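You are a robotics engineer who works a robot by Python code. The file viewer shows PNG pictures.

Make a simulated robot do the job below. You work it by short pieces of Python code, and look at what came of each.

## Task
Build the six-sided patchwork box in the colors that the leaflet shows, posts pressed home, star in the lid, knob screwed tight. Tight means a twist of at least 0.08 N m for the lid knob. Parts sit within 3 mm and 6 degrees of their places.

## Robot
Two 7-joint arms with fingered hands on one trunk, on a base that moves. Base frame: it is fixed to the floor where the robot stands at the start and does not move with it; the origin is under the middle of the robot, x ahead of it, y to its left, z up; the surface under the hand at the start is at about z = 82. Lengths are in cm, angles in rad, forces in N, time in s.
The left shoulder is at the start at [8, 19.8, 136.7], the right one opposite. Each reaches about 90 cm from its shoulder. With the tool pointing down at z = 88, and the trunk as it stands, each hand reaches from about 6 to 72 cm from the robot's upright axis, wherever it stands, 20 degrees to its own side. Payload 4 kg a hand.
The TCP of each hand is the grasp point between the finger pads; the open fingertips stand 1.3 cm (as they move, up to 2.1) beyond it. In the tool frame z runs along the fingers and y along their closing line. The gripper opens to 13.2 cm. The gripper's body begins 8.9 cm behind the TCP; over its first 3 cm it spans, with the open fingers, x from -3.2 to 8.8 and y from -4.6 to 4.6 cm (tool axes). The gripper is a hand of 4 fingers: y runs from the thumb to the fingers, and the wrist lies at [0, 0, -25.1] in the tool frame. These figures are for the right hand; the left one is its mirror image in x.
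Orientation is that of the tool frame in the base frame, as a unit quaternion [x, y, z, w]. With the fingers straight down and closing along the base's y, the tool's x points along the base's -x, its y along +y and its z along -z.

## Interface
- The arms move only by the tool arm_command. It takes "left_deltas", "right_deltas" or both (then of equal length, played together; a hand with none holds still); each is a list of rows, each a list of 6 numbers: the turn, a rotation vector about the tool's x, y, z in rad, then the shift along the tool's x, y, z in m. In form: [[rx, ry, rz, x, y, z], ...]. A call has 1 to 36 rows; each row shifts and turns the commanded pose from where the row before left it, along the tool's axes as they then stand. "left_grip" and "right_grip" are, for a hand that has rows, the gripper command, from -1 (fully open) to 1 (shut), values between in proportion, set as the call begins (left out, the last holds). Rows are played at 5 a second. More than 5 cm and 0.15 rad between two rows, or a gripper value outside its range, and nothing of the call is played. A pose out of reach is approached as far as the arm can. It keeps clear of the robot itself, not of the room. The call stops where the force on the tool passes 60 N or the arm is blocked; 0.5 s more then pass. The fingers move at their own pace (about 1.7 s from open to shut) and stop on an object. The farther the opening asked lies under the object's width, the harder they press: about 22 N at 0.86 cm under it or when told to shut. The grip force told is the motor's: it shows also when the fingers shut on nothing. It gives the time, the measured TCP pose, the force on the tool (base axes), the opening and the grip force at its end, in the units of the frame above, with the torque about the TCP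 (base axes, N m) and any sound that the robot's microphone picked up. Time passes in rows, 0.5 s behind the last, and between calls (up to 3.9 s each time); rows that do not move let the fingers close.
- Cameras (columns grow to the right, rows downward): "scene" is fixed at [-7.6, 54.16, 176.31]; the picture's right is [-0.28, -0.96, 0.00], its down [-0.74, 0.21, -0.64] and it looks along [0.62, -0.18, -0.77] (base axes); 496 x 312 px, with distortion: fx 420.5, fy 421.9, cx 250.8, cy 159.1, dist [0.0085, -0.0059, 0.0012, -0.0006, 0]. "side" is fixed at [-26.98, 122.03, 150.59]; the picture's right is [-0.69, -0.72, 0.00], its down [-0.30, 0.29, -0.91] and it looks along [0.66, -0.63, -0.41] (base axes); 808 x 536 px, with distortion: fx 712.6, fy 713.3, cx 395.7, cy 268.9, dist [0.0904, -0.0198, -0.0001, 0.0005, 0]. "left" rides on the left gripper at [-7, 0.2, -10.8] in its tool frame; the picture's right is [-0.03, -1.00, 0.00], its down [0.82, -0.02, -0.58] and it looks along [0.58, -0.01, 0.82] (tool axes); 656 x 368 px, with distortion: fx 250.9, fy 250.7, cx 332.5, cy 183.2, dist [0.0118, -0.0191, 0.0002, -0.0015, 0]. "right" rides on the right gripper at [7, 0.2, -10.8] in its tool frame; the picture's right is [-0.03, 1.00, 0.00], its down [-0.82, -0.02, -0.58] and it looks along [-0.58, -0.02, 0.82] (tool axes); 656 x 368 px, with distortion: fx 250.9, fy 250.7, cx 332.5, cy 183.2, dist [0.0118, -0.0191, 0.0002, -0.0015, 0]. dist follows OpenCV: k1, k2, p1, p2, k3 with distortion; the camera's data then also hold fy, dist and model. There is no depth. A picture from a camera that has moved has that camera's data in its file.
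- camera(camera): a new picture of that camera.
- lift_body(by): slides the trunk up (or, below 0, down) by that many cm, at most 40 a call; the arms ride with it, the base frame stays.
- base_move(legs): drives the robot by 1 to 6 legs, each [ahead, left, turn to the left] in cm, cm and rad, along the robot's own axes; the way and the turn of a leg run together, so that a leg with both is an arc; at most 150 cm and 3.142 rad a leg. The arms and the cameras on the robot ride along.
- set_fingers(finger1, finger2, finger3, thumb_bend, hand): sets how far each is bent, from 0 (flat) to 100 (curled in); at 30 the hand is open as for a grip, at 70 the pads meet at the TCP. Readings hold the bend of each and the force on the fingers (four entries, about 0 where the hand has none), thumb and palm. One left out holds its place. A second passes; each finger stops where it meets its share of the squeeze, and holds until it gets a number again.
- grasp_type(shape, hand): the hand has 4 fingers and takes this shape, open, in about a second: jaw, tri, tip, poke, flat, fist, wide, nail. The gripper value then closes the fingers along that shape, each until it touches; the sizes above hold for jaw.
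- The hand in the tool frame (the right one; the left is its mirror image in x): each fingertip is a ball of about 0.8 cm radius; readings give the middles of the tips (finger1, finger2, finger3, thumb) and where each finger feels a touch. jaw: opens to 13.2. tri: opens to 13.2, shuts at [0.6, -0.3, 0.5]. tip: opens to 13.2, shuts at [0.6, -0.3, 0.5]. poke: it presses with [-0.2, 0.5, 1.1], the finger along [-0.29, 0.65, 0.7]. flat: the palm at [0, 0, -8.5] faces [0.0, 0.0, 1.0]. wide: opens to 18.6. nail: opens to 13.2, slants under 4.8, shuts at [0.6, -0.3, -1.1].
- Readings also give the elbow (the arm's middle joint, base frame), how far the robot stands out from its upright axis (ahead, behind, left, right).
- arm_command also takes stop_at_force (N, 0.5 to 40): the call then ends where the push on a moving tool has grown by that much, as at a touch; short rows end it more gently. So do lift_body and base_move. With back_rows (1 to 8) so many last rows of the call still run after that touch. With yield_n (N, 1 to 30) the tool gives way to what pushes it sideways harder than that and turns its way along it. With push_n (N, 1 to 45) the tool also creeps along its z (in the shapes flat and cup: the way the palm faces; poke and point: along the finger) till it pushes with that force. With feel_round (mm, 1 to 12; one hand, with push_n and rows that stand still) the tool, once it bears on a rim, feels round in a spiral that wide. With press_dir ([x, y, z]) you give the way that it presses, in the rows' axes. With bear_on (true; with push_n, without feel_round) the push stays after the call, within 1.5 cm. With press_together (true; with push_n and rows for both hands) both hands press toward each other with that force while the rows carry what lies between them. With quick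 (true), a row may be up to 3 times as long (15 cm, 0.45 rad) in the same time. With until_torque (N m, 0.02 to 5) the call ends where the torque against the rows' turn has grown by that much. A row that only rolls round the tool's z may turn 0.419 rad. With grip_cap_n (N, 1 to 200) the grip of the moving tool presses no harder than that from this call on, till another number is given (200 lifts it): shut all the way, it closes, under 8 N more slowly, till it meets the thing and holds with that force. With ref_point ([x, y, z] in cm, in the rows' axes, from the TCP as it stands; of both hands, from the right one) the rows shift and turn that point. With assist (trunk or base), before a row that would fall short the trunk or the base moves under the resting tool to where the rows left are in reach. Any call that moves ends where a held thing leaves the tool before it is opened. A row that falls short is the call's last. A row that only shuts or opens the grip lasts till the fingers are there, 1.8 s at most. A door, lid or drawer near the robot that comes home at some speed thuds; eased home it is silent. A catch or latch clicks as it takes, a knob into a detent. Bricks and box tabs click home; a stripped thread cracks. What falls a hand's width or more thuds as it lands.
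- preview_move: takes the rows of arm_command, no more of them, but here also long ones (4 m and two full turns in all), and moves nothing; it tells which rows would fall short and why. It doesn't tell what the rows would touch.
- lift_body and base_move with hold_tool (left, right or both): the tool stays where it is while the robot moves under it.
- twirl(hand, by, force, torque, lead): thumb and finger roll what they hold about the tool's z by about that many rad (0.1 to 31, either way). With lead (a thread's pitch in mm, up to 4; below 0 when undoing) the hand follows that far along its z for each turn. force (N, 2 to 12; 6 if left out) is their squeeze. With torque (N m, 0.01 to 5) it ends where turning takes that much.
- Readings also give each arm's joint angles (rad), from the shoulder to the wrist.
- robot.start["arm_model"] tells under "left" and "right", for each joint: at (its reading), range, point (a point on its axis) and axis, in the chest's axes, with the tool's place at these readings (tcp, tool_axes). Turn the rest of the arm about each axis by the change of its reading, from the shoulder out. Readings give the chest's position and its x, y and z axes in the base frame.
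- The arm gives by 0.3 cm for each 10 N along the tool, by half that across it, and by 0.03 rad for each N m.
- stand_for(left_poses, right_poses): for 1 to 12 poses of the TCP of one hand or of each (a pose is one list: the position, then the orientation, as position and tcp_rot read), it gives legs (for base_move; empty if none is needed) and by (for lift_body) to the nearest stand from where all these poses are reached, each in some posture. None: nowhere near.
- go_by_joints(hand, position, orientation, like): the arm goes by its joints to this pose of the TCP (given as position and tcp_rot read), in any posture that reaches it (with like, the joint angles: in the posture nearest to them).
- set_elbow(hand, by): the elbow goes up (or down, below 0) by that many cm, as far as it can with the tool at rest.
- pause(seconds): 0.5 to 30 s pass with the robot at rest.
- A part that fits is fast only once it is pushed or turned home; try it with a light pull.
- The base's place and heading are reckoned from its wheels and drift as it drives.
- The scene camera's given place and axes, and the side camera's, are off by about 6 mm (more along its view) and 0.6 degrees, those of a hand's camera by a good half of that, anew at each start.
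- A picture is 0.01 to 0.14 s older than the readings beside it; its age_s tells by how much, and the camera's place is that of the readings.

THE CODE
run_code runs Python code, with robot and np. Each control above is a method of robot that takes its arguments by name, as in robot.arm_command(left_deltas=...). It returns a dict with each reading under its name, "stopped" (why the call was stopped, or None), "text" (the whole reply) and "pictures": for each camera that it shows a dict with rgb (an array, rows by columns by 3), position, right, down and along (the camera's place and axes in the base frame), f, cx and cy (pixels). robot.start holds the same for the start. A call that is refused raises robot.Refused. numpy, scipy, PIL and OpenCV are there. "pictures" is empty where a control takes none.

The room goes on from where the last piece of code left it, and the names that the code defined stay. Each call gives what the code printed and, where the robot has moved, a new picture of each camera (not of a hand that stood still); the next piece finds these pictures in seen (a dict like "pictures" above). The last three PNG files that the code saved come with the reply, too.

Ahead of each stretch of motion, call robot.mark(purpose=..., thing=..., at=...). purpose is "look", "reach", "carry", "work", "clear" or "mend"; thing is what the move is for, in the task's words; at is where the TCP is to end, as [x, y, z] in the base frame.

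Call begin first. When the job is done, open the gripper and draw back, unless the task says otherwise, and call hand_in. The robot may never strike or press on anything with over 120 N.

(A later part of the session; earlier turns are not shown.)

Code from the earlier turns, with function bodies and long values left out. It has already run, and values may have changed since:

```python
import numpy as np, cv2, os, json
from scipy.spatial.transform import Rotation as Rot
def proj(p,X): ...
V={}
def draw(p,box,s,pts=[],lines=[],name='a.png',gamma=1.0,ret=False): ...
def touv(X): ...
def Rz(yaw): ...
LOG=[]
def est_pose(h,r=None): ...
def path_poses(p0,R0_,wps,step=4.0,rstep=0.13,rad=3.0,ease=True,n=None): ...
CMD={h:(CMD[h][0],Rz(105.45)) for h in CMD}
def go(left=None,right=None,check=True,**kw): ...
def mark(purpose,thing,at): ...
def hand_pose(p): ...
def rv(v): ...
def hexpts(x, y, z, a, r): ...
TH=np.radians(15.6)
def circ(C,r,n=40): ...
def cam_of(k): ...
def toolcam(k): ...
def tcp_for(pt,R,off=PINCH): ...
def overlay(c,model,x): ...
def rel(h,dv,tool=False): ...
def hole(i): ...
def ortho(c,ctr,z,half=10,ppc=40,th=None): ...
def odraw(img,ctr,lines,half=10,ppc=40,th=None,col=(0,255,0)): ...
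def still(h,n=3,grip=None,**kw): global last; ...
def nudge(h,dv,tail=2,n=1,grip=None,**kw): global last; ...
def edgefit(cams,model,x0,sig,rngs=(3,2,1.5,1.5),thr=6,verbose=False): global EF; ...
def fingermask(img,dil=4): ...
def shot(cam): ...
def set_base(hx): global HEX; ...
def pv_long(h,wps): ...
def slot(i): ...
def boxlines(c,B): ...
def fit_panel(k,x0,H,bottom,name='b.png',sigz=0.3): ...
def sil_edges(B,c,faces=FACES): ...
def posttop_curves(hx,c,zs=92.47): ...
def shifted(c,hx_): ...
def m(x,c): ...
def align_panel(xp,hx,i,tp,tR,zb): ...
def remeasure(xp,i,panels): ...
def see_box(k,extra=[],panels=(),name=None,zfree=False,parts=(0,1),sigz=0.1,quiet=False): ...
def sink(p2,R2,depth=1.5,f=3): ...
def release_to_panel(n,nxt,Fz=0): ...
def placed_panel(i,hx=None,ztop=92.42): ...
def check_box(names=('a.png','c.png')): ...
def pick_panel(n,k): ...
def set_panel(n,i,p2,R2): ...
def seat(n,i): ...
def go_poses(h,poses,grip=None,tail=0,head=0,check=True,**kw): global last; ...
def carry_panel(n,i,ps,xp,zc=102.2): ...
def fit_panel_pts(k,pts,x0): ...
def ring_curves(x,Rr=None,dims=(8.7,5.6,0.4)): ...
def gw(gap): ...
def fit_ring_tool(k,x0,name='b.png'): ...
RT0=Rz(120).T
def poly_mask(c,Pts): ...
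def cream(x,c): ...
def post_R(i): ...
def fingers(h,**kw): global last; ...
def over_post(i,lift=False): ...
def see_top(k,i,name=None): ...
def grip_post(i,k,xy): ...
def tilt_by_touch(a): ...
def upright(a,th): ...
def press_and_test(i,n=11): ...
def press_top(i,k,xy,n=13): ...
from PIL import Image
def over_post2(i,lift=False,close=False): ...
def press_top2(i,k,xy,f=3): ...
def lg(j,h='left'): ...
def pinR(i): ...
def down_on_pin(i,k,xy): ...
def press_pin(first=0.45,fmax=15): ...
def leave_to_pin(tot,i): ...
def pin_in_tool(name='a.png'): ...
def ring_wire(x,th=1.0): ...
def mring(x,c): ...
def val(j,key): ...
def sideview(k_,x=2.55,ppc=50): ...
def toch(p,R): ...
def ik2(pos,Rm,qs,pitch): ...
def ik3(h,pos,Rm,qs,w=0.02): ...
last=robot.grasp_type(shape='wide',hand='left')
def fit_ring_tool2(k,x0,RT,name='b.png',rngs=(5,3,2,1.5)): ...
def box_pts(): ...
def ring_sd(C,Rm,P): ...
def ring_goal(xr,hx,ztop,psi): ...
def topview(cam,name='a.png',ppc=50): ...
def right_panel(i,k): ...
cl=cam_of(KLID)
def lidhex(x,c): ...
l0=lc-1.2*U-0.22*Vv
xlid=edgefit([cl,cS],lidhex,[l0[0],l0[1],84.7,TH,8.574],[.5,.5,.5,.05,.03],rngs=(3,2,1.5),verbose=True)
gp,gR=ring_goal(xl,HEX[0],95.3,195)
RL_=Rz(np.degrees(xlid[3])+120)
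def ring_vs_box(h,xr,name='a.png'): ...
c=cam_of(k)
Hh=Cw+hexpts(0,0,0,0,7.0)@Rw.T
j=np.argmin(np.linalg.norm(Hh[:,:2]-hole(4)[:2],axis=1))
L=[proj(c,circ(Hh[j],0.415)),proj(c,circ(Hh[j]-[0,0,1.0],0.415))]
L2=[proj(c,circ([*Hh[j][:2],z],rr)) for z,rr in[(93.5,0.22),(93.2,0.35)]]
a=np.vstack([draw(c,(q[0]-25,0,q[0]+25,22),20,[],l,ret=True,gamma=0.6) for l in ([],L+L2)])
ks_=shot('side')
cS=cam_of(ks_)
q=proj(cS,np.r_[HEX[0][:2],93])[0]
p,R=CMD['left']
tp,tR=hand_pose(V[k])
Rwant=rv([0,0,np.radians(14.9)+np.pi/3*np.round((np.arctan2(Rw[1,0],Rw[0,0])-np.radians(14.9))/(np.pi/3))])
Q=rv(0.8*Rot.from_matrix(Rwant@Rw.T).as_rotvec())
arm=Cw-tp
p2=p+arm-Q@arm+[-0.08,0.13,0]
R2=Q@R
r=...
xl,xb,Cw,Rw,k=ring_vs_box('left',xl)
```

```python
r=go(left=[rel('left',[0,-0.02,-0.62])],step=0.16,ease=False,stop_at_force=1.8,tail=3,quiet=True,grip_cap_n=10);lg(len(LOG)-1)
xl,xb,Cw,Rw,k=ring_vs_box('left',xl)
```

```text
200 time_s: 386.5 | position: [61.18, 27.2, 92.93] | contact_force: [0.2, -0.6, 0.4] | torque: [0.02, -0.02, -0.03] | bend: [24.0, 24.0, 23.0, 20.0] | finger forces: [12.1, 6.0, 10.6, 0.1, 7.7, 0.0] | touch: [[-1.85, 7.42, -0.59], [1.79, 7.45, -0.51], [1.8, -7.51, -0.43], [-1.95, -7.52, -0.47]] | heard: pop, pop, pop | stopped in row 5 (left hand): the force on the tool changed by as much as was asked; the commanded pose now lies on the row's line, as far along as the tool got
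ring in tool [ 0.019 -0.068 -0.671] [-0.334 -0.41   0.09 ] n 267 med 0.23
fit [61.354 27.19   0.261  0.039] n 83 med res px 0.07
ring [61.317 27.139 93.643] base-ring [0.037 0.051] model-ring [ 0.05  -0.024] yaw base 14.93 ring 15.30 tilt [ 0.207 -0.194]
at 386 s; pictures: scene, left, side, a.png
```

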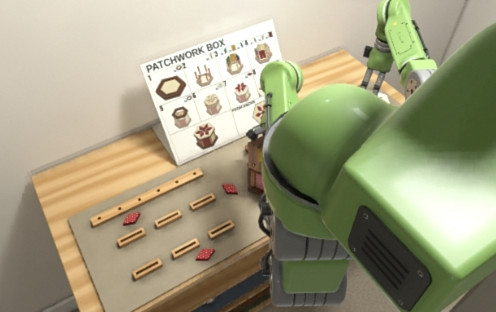

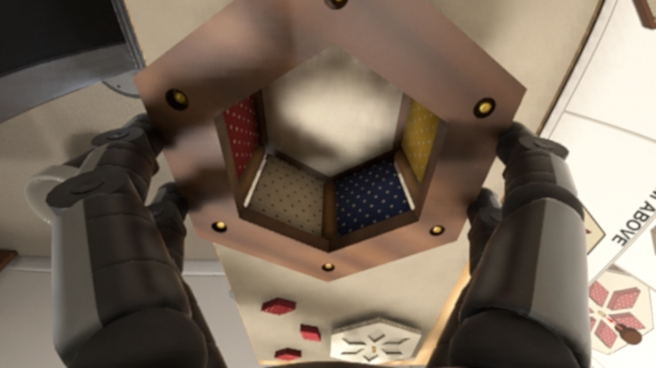

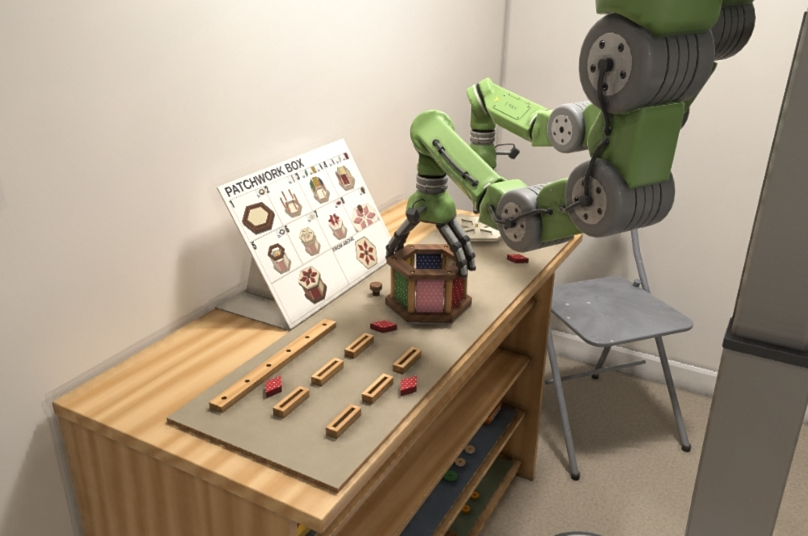

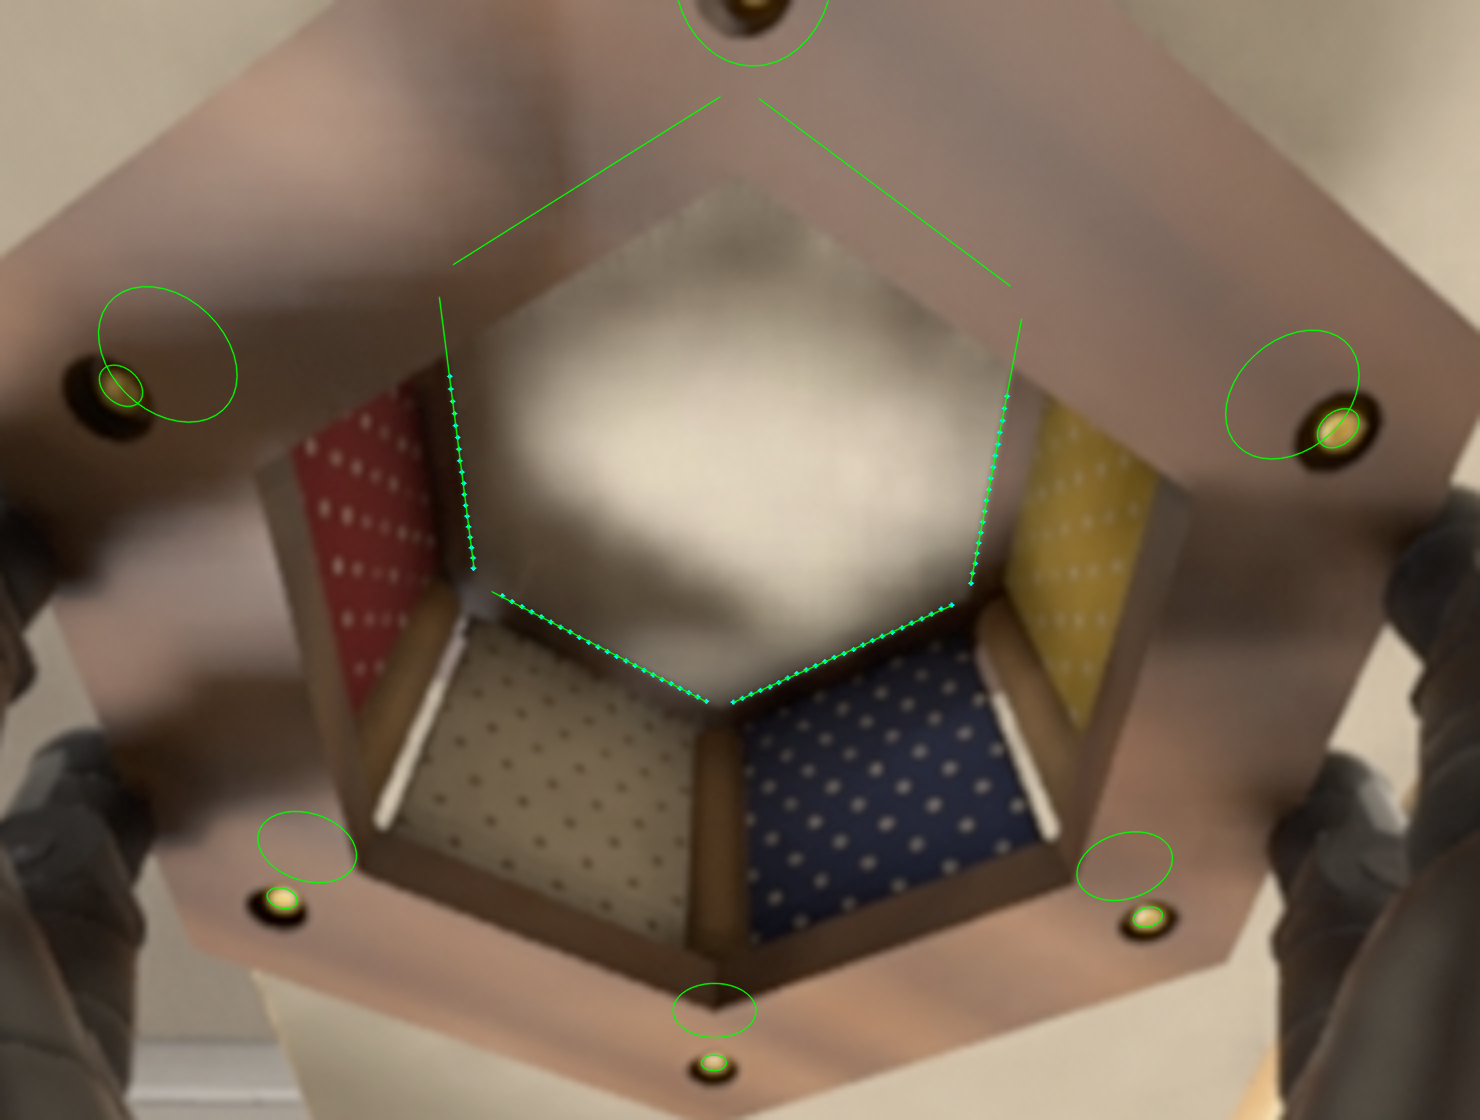

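```python
NLOOSE=[3]
def tally(r):
    h=str(r.get('heard') or '');NLOOSE[0]+=h.count('pop')-h.count('snap')
    if h:print('HEARD',h,'-> loose',NLOOSE[0])
mark("clear","ring",rel('left',[0,0,3])[0])
r=still('left',2,grip=gw(16.6),grip_cap_n=10);tally(r);lg(len(LOG)-1)
xl,xb,Cw,Rw,k=ring_vs_box('left',xl)
```

```text
201 time_s: 388.0 | position: [61.18, 27.2, 92.94] | contact_force: [-0.1, -0.5, 0.2] | mean force: [0.16, -0.07, -0.14] | torque: [-0.01, 0.03, 0.0] | bend: [14.0, 14.0, 14.0, 5.0] | finger forces: [0.1, 0.0, 0.0, 0.0, 0.1, 0.1]
ring in tool [ 0.018 -0.078 -0.666] [-0.298 -0.433  0.048] n 284 med 0.24
fit [61.36  27.195  0.259  0.041] n 83 med res px 0.07
ring [61.329 27.146 93.648] base-ring [0.031 0.049] model-ring [ 0.038 -0.03 ] yaw base 14.84 ring 15.35 tilt [ 0.2   -0.212]
at 388 s; pictures: scene, left, side, a.png
```

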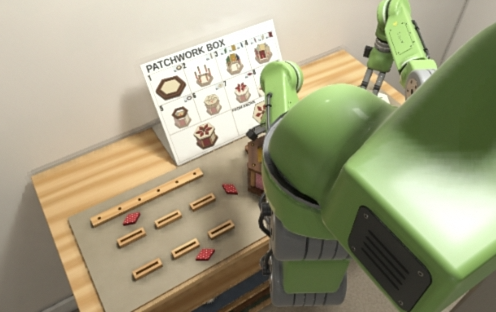

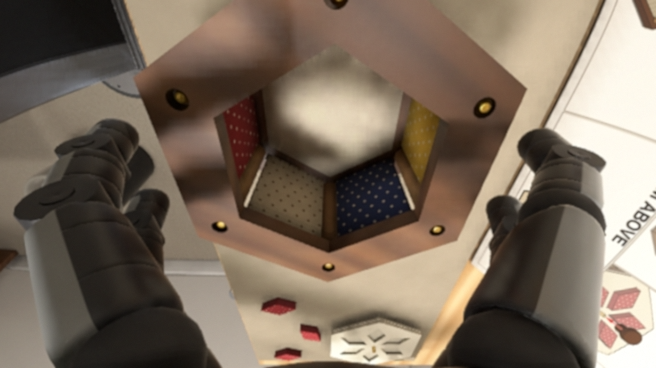

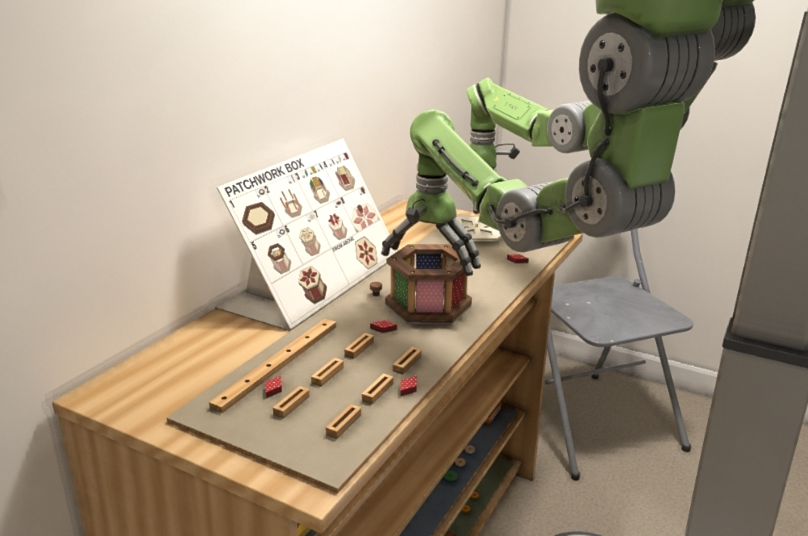

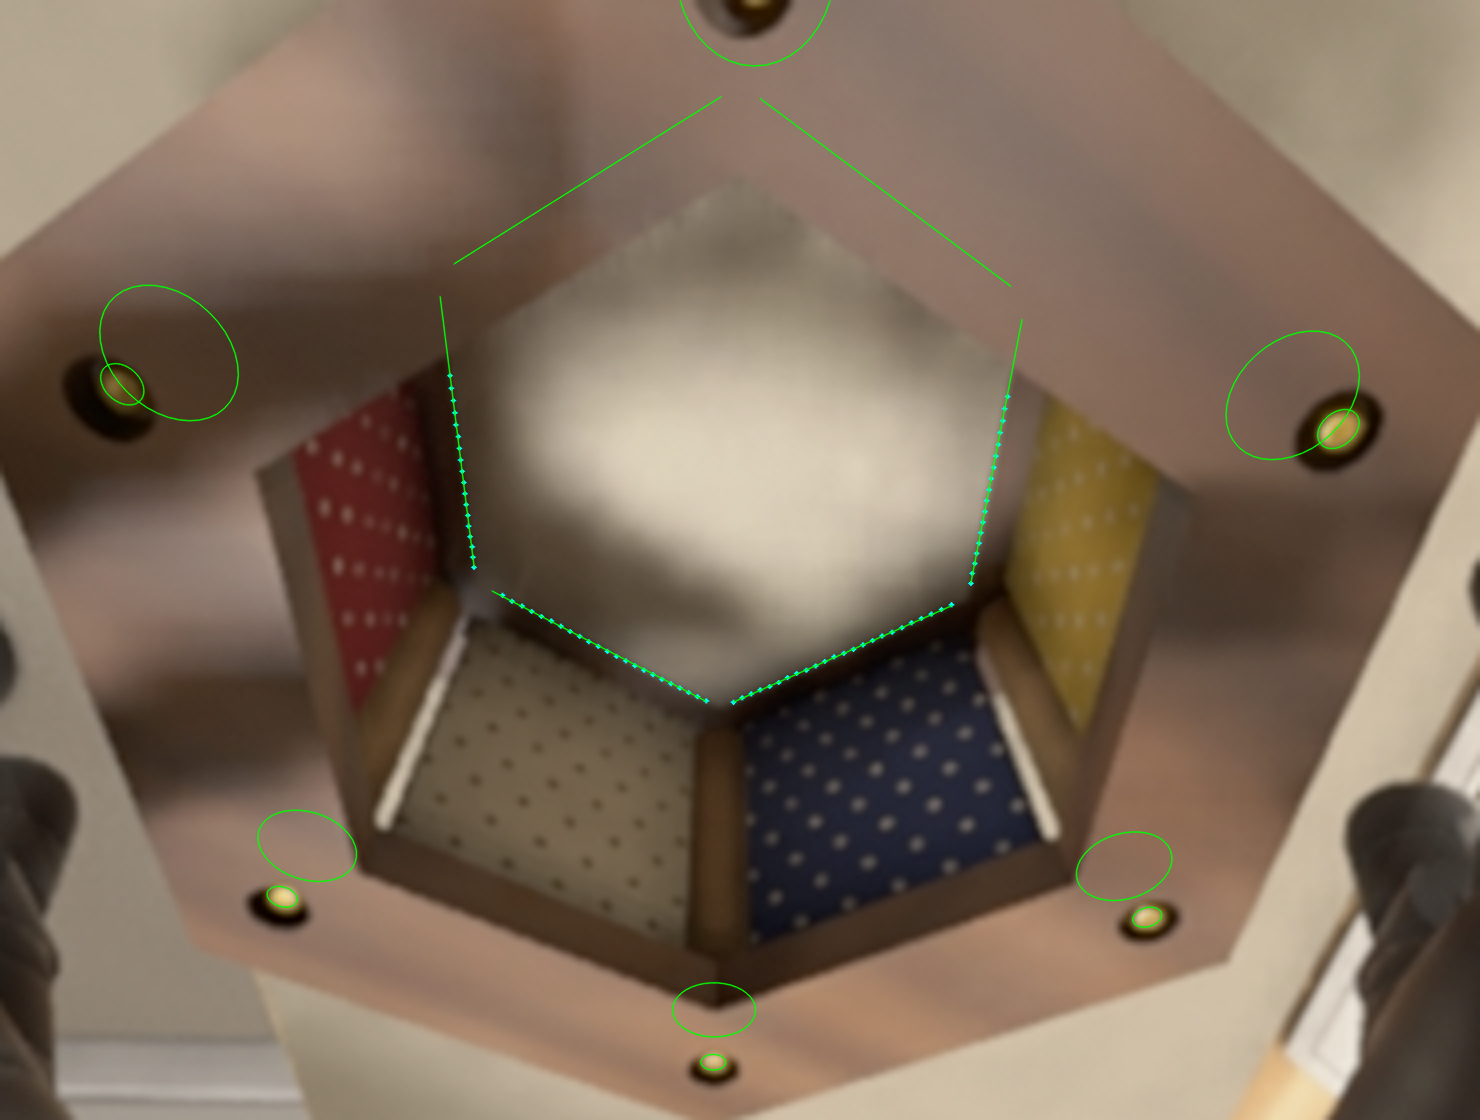

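```python
ks_=shot('side');cS=cam_of(ks_);q=proj(cS,np.r_[HEX[0][:2],92])[0]
Hh=Cw+hexpts(0,0,0,0,7.0)@Rw.T
a=[draw(cS,(q[0]-50,q[1]-25,q[0]+50,q[1]+25),13,[],l,ret=True,gamma=0.7) for l in ([],[proj(cS,l) for l in ring_wire(np.r_[Cw,Rot.from_matrix(Rw).as_rotvec()])[:2]]+[proj(cS,circ([*hole(i)[:2],92.47],0.7)) for i in range(6)])]
Image.fromarray(np.vstack(a)).save('a.png')
# pin heights from the ring holes
ct=toolcam(k);c=cam_of(k)
ims=[]
for h_ in Hh:
    q=proj(c,h_)[0]
    if q[1]>10: ims.append(cv2.resize(draw(c,(q[0]-16,q[1]-16,q[0]+16,q[1]+16),10,[],[proj(c,circ(h_,0.415)),proj(c,circ(h_,0.2)),proj(c,circ(h_-[0,0,0.15],0.2))],ret=True,gamma=0.7),(320,320)))
Image.fromarray(np.hstack(ims)).save('b.png')
```

```text
at 388 s; pictures: a.png, b.png
```

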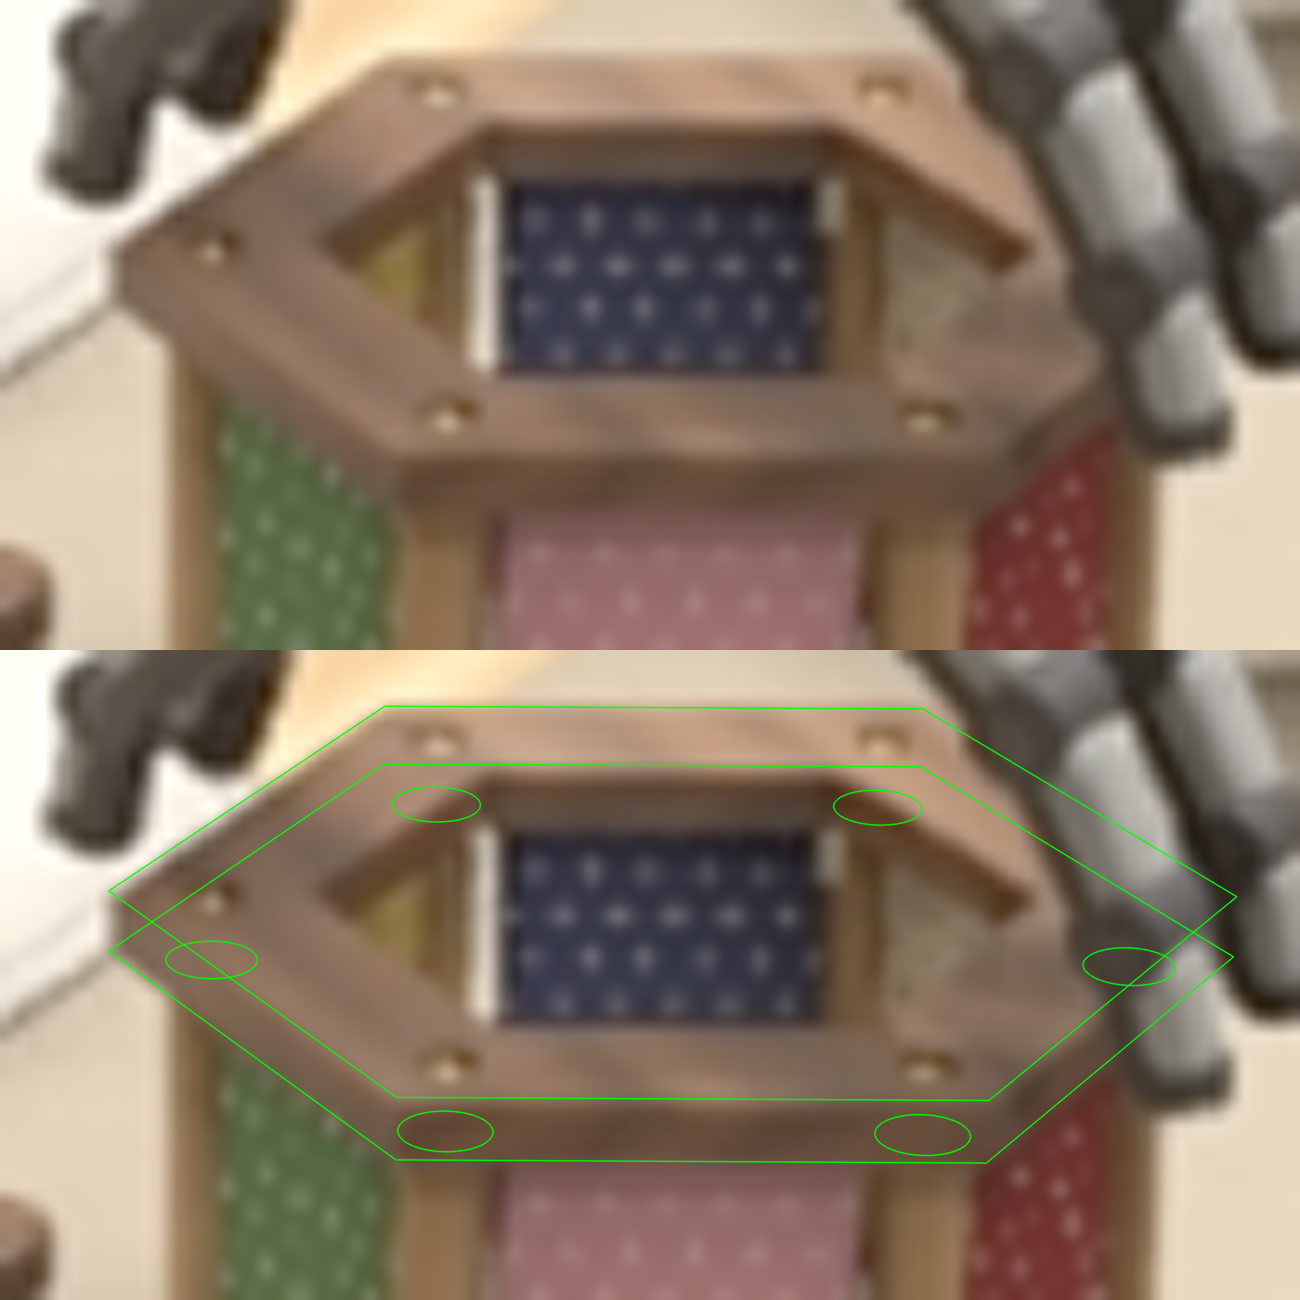

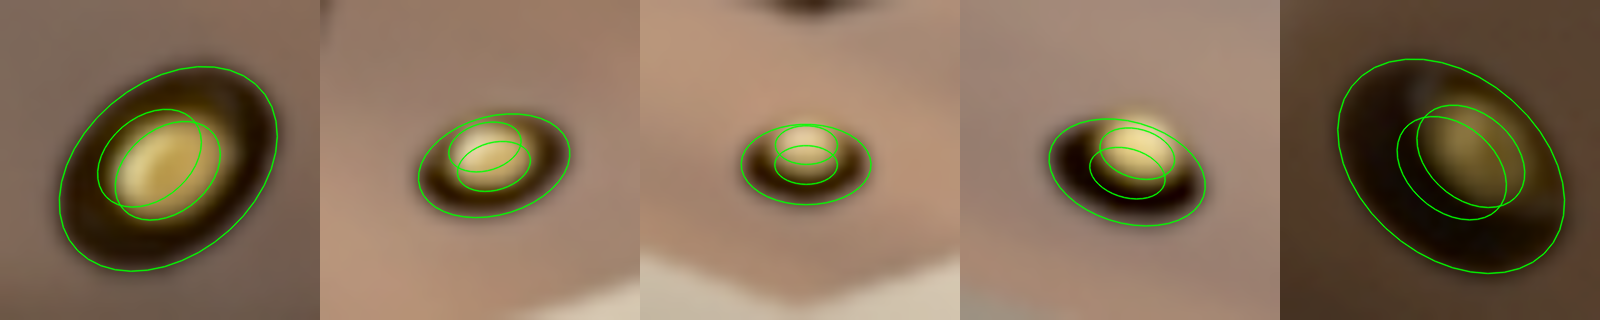

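```python
RP=Rz(195)@rv([0,np.radians(7),0])
if RP[2,0]>0: RP=Rz(195)@rv([0,-np.radians(7),0])
print(RP)
TIP=np.array([1.8,0,0.48])
def over(i,z): return tcp_for([*hole(i)[:2],z],RP,TIP)
p,R=CMD['left'];mark("mend","post",over(3,94.3))
r=go(left=[(np.r_[p[:2],96.6],R)],step=2,quiet=True,grip_cap_n=10);tally(r)
g=over(3,95.2)
r=go(left=[(np.r_[g[:2],96.6],RP)],lgrip=1,step=1.2,tail=3,quiet=True,grip_cap_n=10);tally(r);print(r['left_fingertips'],r['left_finger_gap'])
```

```text
[[ 0.257 -0.966 -0.032]
 [-0.959 -0.259  0.118]
 [-0.122  0.    -0.993]]
[[-1.83, 5.94, 0.63], [1.86, 5.57, 0.48], [1.81, -5.87, 0.5], [-1.89, -6.02, 0.55]] 10.45
at 393 s; pictures: scene, left, side
```

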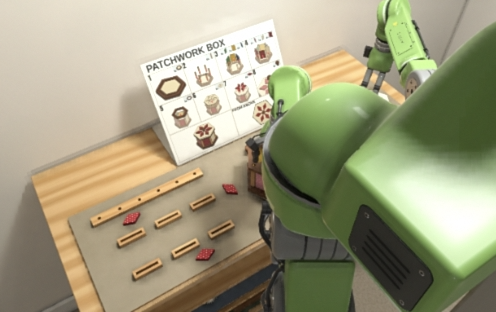

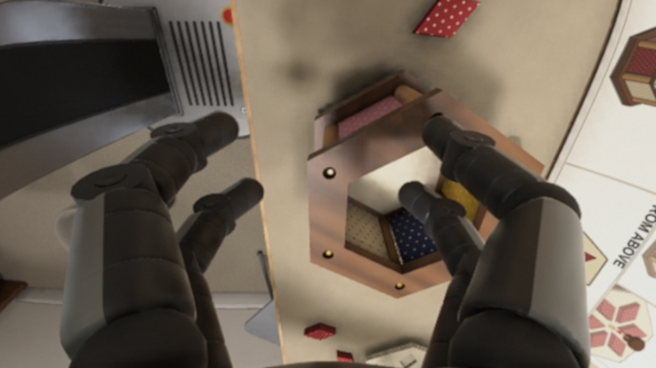

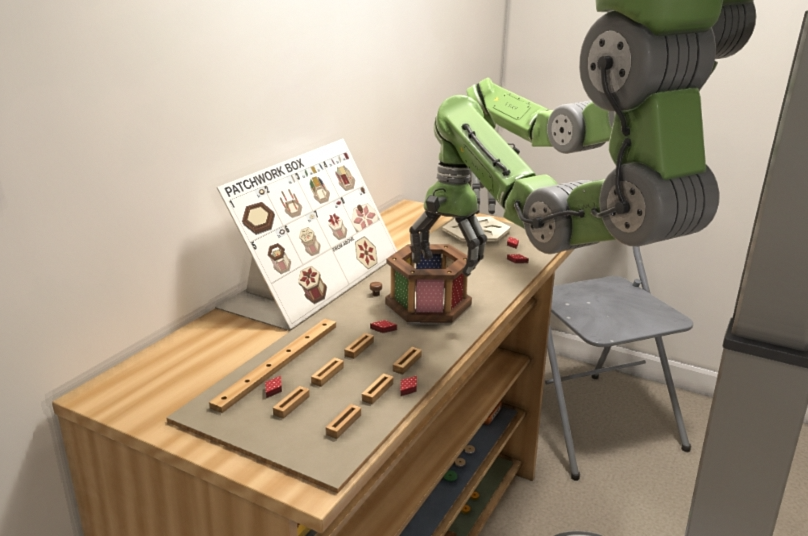

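```python
r=still('left',1,grip=gw(0.05),grip_cap_n=200);tally(r);print(r['left_fingertips'],r['left_finger_gap'])
if r['left_finger_gap']>0.6:
    r=still('left',2);print(r['left_fingertips'],r['left_finger_gap'])
r=go(left=[(over(3,94.9),RP)],step=1.0,quiet=True);tally(r)
r=go(left=[(over(3,94.0),RP)],step=0.2,ease=False,stop_at_force=2.5,tail=2,quiet=True);tally(r);lg(len(LOG)-1)
e=est_pose('left');print('ball centre',e[0]+e[1]@TIP,'cmd',CMD['left'][0]+RP@TIP,hole(3))
```

```text
[[-1.77, 0.96, 0.59], [1.78, 0.65, 0.62], [1.8, -0.72, 0.57], [-1.86, -0.91, 0.57]] 0.09
HEARD snap -> loose 2
206 time_s: 397.6 | position: [54.12, 30.48, 95.21] | contact_force: [-0.1, 0.4, 0.6] | torque: [0.02, 0.01, -0.01] | bend: [71.0, 71.0, 71.0, 71.0] | finger forces: [0.1, 0.0, 0.0, 0.1, 0.1, 0.0] | heard: snap | stopped in row 4 (left hand): the force on the tool changed by as much as was asked; the commanded pose now lies on the row's line, as far along as the tool got
ball centre [54.581 28.806 94.487] cmd [54.58  28.811 94.474] [54.605 28.924 85.076]
at 398 s; pictures: scene, left, side
```

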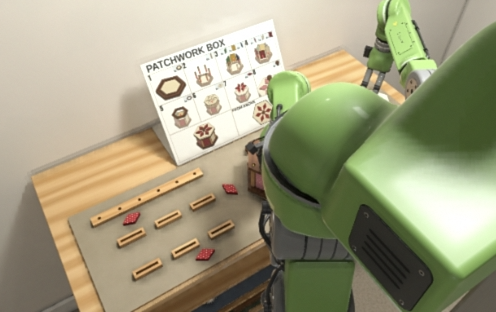

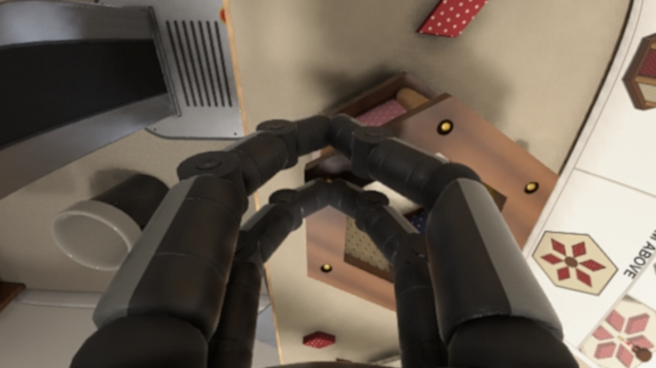

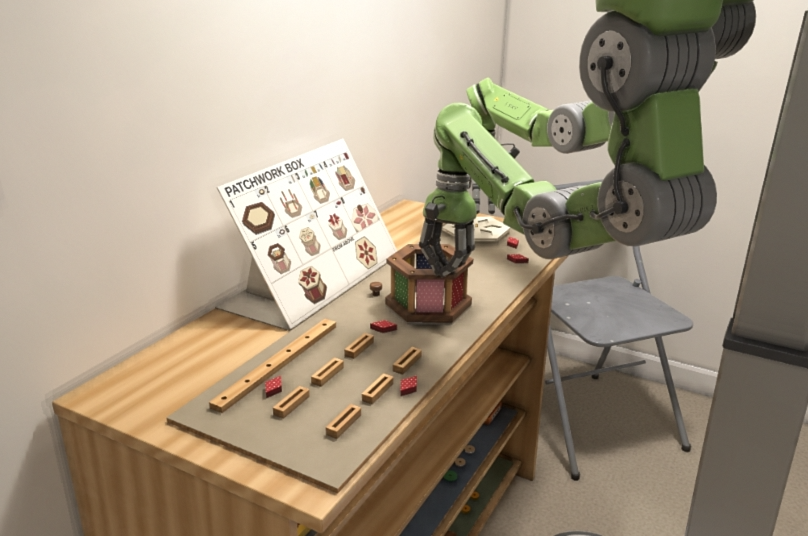

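```python
def press_over(i,f=4.5,zc=94.45):
    p,R=CMD['left'];mark("mend","post",over(i,zc))
    a=over(i,zc+1.1)
    r=go(left=[(np.r_[p[:2],a[2]],RP),(a,RP),(over(i,zc+0.45),RP)],step=2.5,rad=0.4,quiet=True);tally(r)
    r=go(left=[(over(i,zc-0.8),RP)],step=0.2,ease=False,stop_at_force=f,quiet=True);print('post',i,end=' ');lg(len(LOG)-1);tally(r)
for i in (2,1,0,5,4):
    if NLOOSE[0]<=0: break
    n0=NLOOSE[0];press_over(i)
    if NLOOSE[0]>n0: break
print(NLOOSE)
```

```text
post 2 208 time_s: 400.5 | position: [56.0, 24.04, 95.12] | contact_force: [-0.3, -0.3, 1.3] | torque: [-0.05, 0.0, 0.0] | bend: [71.0, 71.0, 71.0, 71.0] | finger forces: [0.1, 0.0, 0.0, 0.0, 0.0, 0.0] | stopped in row 6 (left hand): the force on the tool changed by as much as was asked; the commanded pose now lies on the row's line, as far along as the tool got
post 1 210 time_s: 403.5 | position: [62.74, 22.09, 95.16] | contact_force: [0.2, 0.6, 0.5] | torque: [-0.03, -0.03, -0.01] | bend: [71.0, 71.0, 71.0, 71.0] | finger forces: [0.0, 0.1, 0.0, 0.0, 0.0, 0.1] | stopped in row 6 (left hand): the force on the tool changed by as much as was asked; the commanded pose now lies on the row's line, as far along as the tool got
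post 0 212 time_s: 406.4 | position: [67.62, 27.0, 95.26] | contact_force: [0.1, -0.2, 0.2] | torque: [-0.03, -0.02, 0.0] | bend: [71.0, 71.0, 71.0, 71.0] | finger forces: [0.0, 0.1, 0.0, 0.0, 0.1, 0.0] | heard: pop | stopped in row 5 (left hand): the force on the tool changed by as much as was asked; the commanded pose now lies on the row's line, as far along as the tool got
HEARD pop -> loose 3
[3]
at 406 s; pictures: scene, left, side
```

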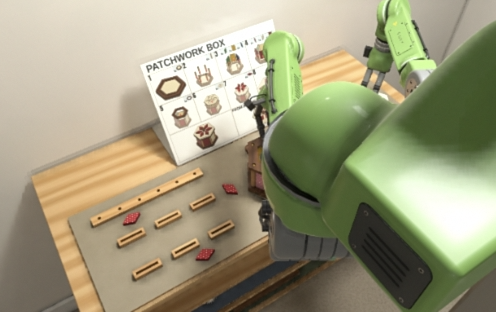

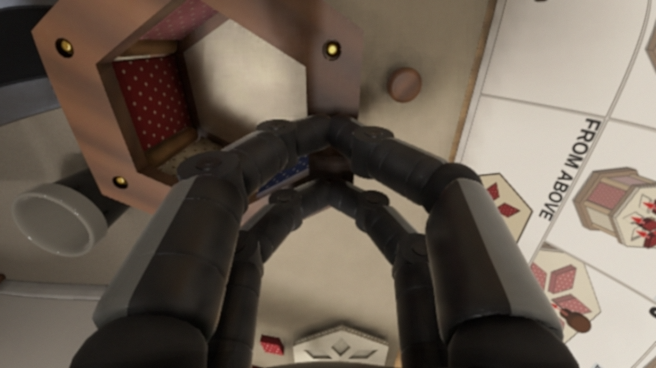

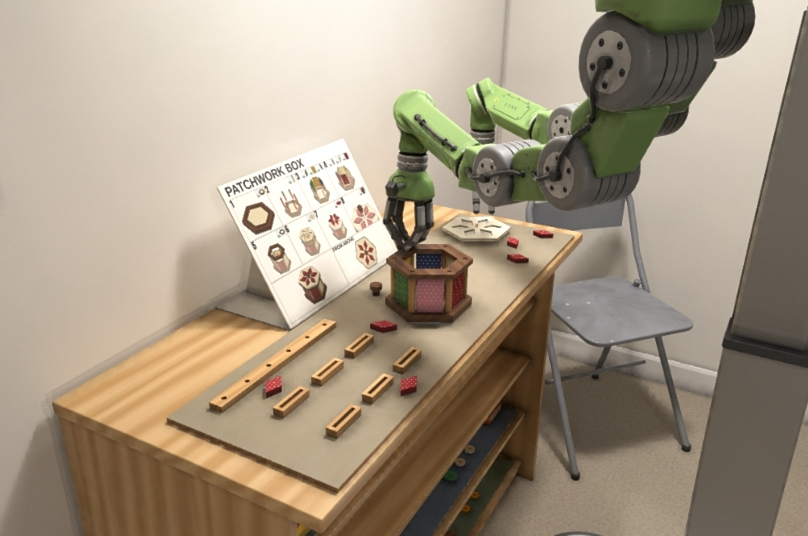

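```python
def press_over(i,depth=0.4,zc=94.47):
    p,R=CMD['left'];mark("mend","post",over(i,zc))
    a=over(i,zc+1.1)
    poses=[(p+[0,0,d],RP) for d in (0.15,0.35)]
    poses+=path_poses(*poses[-1],[(np.r_[p[:2],a[2]],RP),(a,RP),(over(i,zc+0.4),RP)],2.5,0.13,0.4)
    poses+=[(over(i,zc+d),RP) for d in [0.3,0.15]+list(np.linspace(0,-depth,4))]
    r=go_poses('left',poses,tail=2);print('post',i,end=' ');lg(len(LOG)-1);tally(r);return r
r=press_over(5)
```

```text
heard snap
post 5 213 time_s: 409.4 | position: [65.74, 33.74, 94.97] | contact_force: [-1.6, 1.4, 10.3] | mean force: [-2.07, 0.85, 9.39] | torque: [-0.19, -0.05, -0.01] | bend: [71.0, 71.0, 71.0, 71.0] | finger forces: [0.0, 0.0, 0.0, 0.0, 0.1, 0.1] | heard: snap
HEARD snap -> loose 2
at 409 s; pictures: scene, left, side
```

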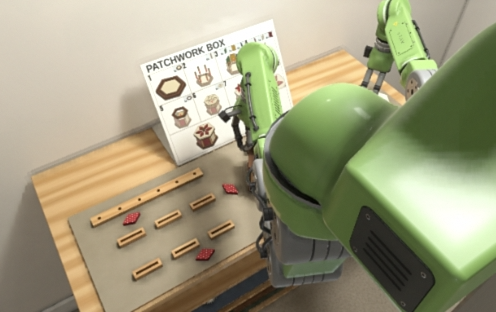

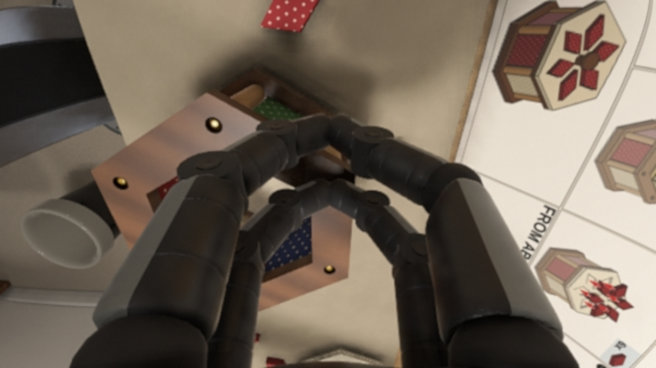

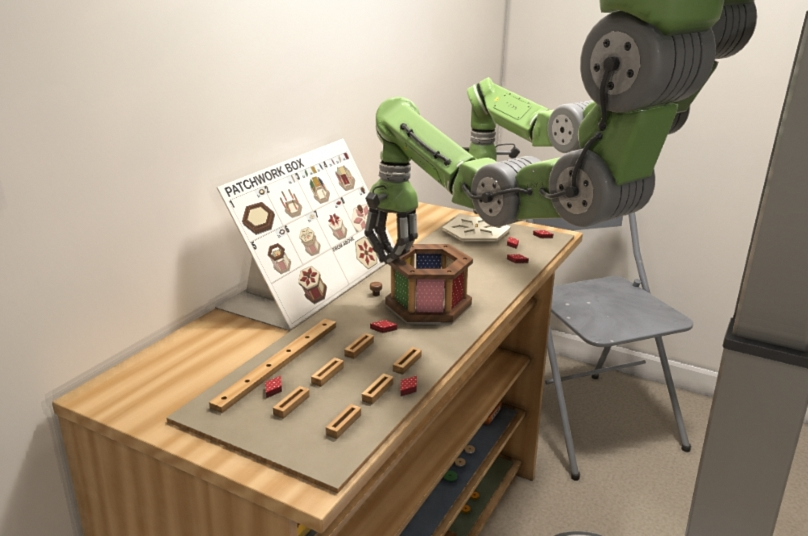

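```python
def press_over(i,depth=0.3,zc=94.47):
    p,R=CMD['left'];mark("mend","post",over(i,zc))
    a=over(i,zc+1.1)
    poses=[(p+[0,0,d],RP) for d in (0.15,0.33,0.55)]
    poses+=path_poses(*poses[-1],[(np.r_[p[:2],a[2]],RP),(a,RP),(over(i,zc+0.45),RP)],2.5,0.13,0.4)
    poses+=[(over(i,zc+d),RP) for d in [0.35,0.2]+list(np.linspace(0.07,-depth,4))]
    r=go_poses('left',poses,tail=2);print('post',i,end=' ');lg(len(LOG)-1);tally(r);return r
r=press_over(4)
```

```text
heard snap, pop
post 4 214 time_s: 412.7 | position: [58.92, 35.43, 95.13] | contact_force: [-2.0, 1.5, 9.3] | mean force: [-2.03, 2.08, 9.94] | torque: [-0.18, -0.01, 0.03] | bend: [71.0, 72.0, 71.0, 71.0] | finger forces: [0.1, 0.1, 0.0, 0.0, 0.0, 0.0] | heard: snap, pop
HEARD snap, pop -> loose 2
at 413 s; pictures: scene, left, side
```

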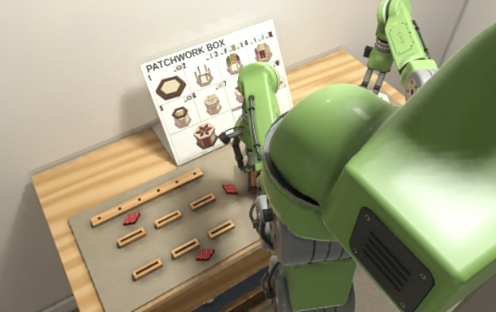

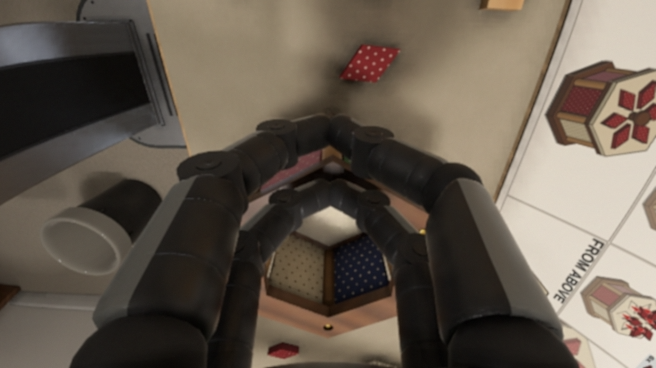

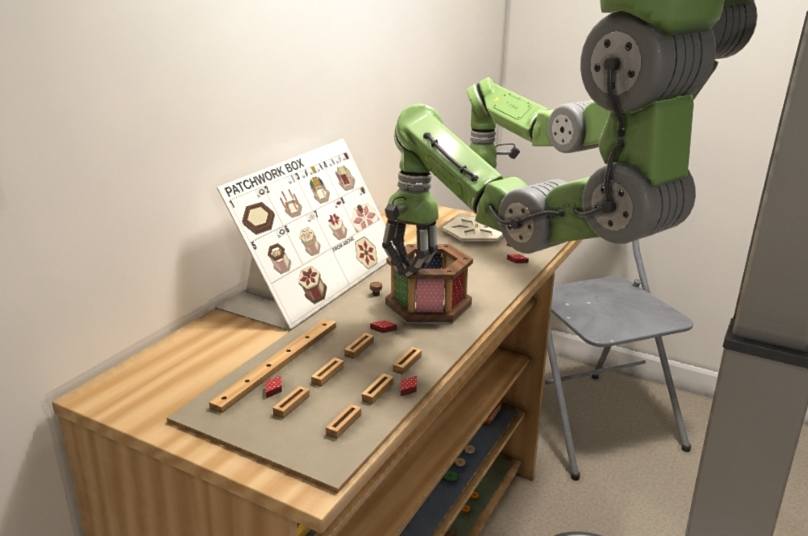

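```python
F0=np.array(last['left_mean force'])
r=nudge('left',[-0.05,0.05,0],tail=4);tally(r);F1=np.array(r['left_mean force']);print(F1-F0)
r=nudge('left',[0,0,0.22],tail=4);tally(r);F2=np.array(r['left_mean force']);print(F2-F1)
```

```text
left nudge [-0.05  0.05  0.  ] est [58.926 35.465 95.098] F [-0.8, 0.5, 10.1] mean [0.22, 0.06, 9.71] T [-0.21, -0.05, -0.02] stop None 
[ 2.25 -2.02 -0.23]
left nudge [0.   0.   0.22] est [59.003 35.456 95.105] F [0.9, -1.1, 3.6] mean [0.27, -1.0, 3.91] T [-0.1, 0.0, -0.04] stop None 
[ 0.05 -1.06 -5.8 ]
at 415 s; pictures: scene, side
```

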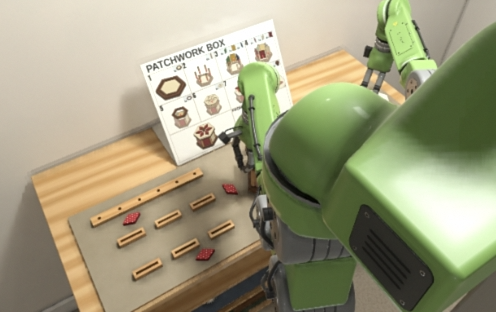

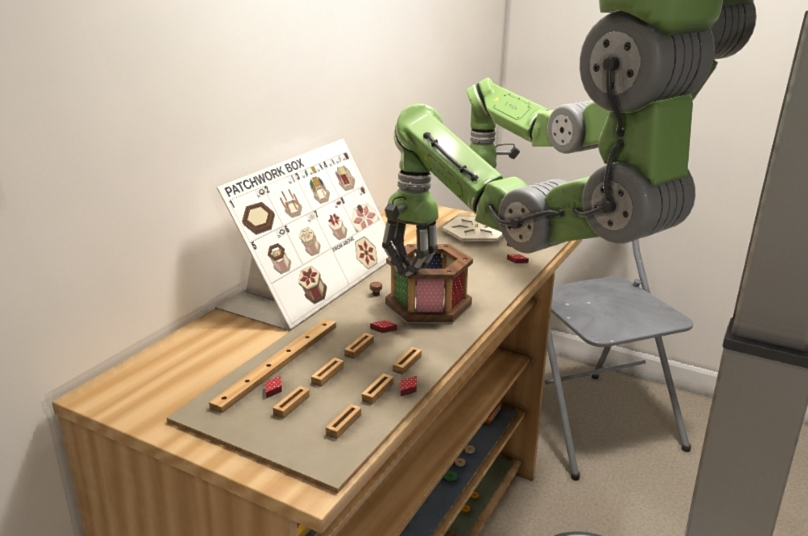

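```python
def unload_poses(h):
    p,R=CMD[h];F=np.array(last.get(h+'_mean force') or [0,0,0.]);fz=max(F[2],0)
    d=np.r_[F[:2]/42-fz*SLANT,fz/26]
    return [(p+d*f,R) for f in(0.35,0.7,1.0)]+[(p+d+[0,0,0.2],R)]
SLANT=np.array([-0.001,0.0043])
def press_over(i,zc=94.40,Ft=8.5):
    mark("mend","post",over(i,zc))
    a=over(i,zc+1.1);poses=unload_poses('left')
    poses+=path_poses(*poses[-1],[(np.r_[poses[-1][0][:2],a[2]],RP),(a,RP),(over(i,zc+0.5),RP)],2.5,0.13,0.4)
    poses+=[(over(i,zc+d),RP) for d in [0.45,0.4,0.3,0.15,0.0]]
    r=go_poses('left',poses,tail=3);F=np.array(r['left_mean force']);print('post',i,'touch',F);tally(r)
    for it in range(3):
        if F[2]>Ft-1.3 or r.get('heard'): break
        dF=min(Ft-F[2],6.5) if F[2]>0.7 else 4.0
        lat=F[:2]/42*0.8*(F[2]>0.7)+SLANT*dF
        r=nudge('left',[*lat,-dF/26],n=2,tail=3);F=np.array(r['left_mean force']);tally(r)
    return r
r=press_over(3)
```

```text
post 3 touch [-0.65  1.06  3.33]
left nudge [-0.018  0.042 -0.199] est [53.959 30.508 95.205] F [-0.1, -0.3, 8.6] mean [-1.06, -0.3, 7.8] T [-0.19, 0.0, 0.02] stop None
at 420 s; pictures: scene, left, side
```

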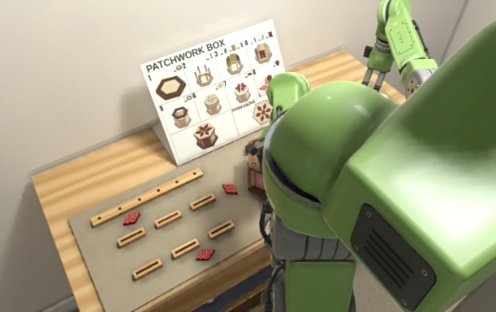

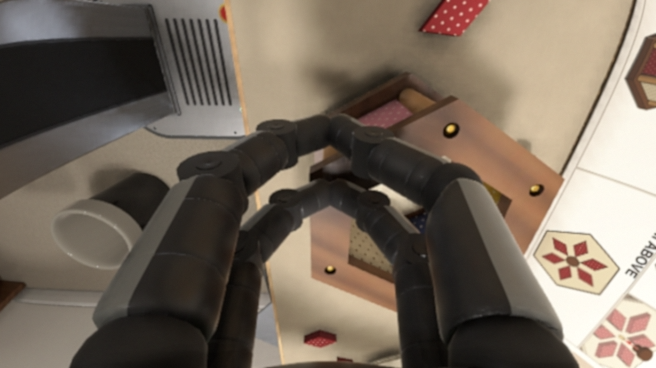

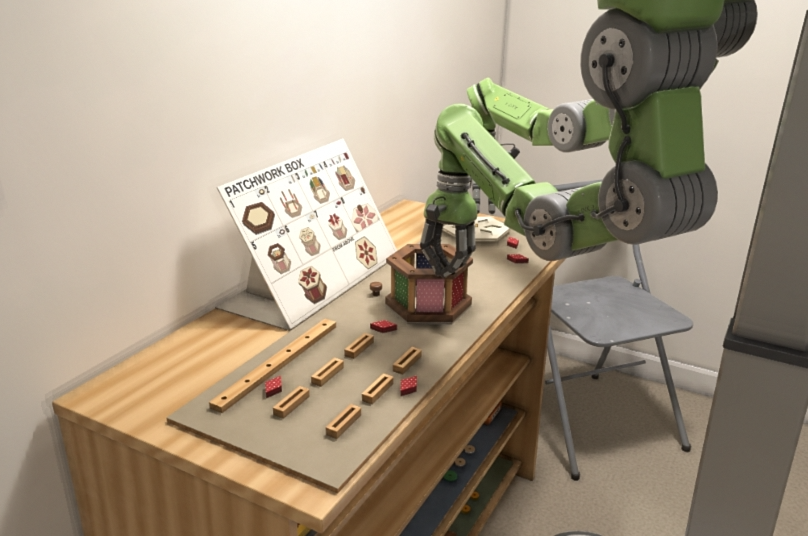

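```python
SLANT=np.array([-0.004,0.0038])
for i in (2,1,0,5):
    if NLOOSE[0]<=0: break
    r=press_over(i,Ft=9)
    if 'pop' in str(r.get('heard')): break
print(NLOOSE)
```

```text
post 2 touch [-0.05 -0.41  2.31]
left nudge [-0.027  0.017 -0.25 ] est [55.875 23.693 95.079] F [-0.1, -0.2, 8.6] mean [-0.07, 0.89, 7.82] T [-0.15, -0.02, 0.03] stop None pop
HEARD pop -> loose 3
[3]
at 424 s; pictures: scene, left, side
```

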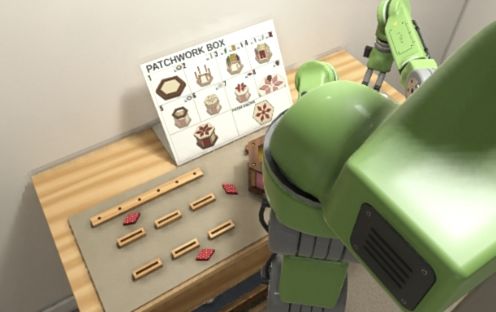

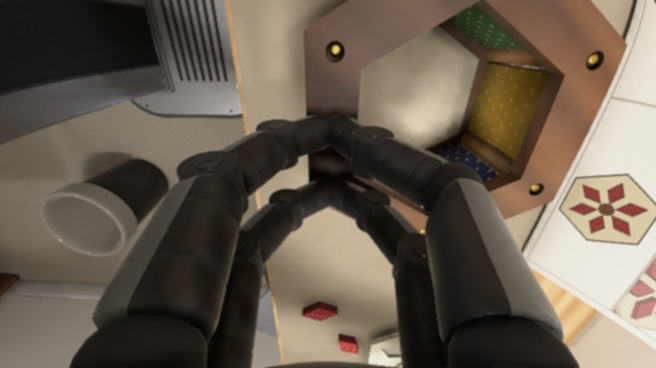

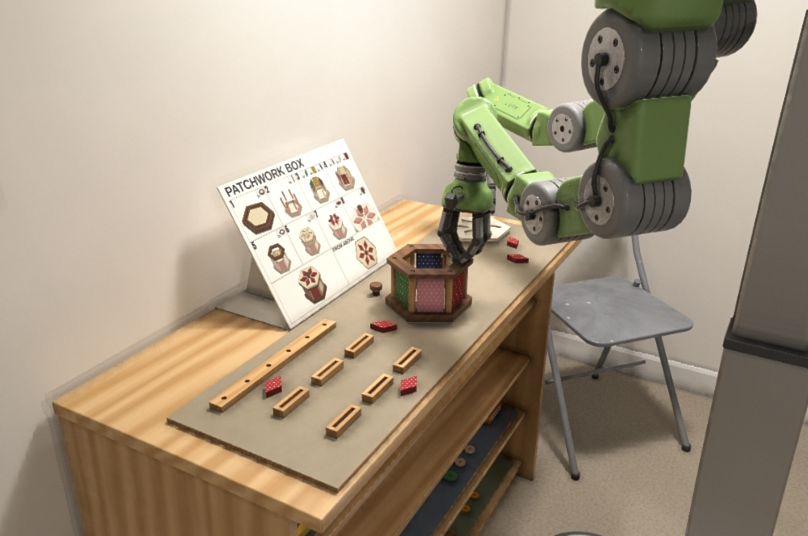

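```python
kr=shot('right');KL2=kr;c=cam_of(kr);c['mask']=fingermask(c['rgb'])
def pocket(xl_,j,r1,r2,dz=0):
    a=xl_[3]-np.pi/6-j*np.pi/3;e=np.array([np.cos(a),np.sin(a),0]);n=np.array([-e[1],e[0],0]);C=np.array(xl_[:3])+[0,0,dz]
    w=(r2-r1)/2*np.tan(np.pi/6);m=(r1+r2)/2
    return np.array([C+r1*e,C+m*e+w*n,C+r2*e,C+m*e-w*n])
xlid=edgefit([c,cl],lidhex,[l0[0],l0[1],84.7,TH,8.574],[.5,.5,.5,.05,.1],rngs=(6,3,2,1.5),verbose=True);print(np.degrees(xlid[3]),touv(xlid[:3]))
x2=edgefit([c],lidhex,xlid,[.5,.5,.5,.05,.001],rngs=(3,2,1.5),verbose=True)
im=ortho(c,x2[:3],x2[2],half=9.5,ppc=70)
odraw(im,x2[:3],[hexpts(*x2)[[0,1,2,3,4,5,0]]]+[pocket(x2,j,1.45,6.75)[[0,1,2,3,0]] for j in range(6)]+[circ(x2[:3],0.3)],half=9.5,ppc=70)
Image.fromarray(im).save('a.png')
draw(c,(290,70,380,160),12,name='b.png')
```

```text
fit [ 80.406 -11.176  84.531   0.273   8.646] n 226 med res px 0.14
15.629198026724477 [  7.855 -42.012  84.531]
fit [ 80.418 -11.18   84.534   0.273   8.646] n 106 med res px 0.07
at 424 s; pictures: a.png, b.png
```

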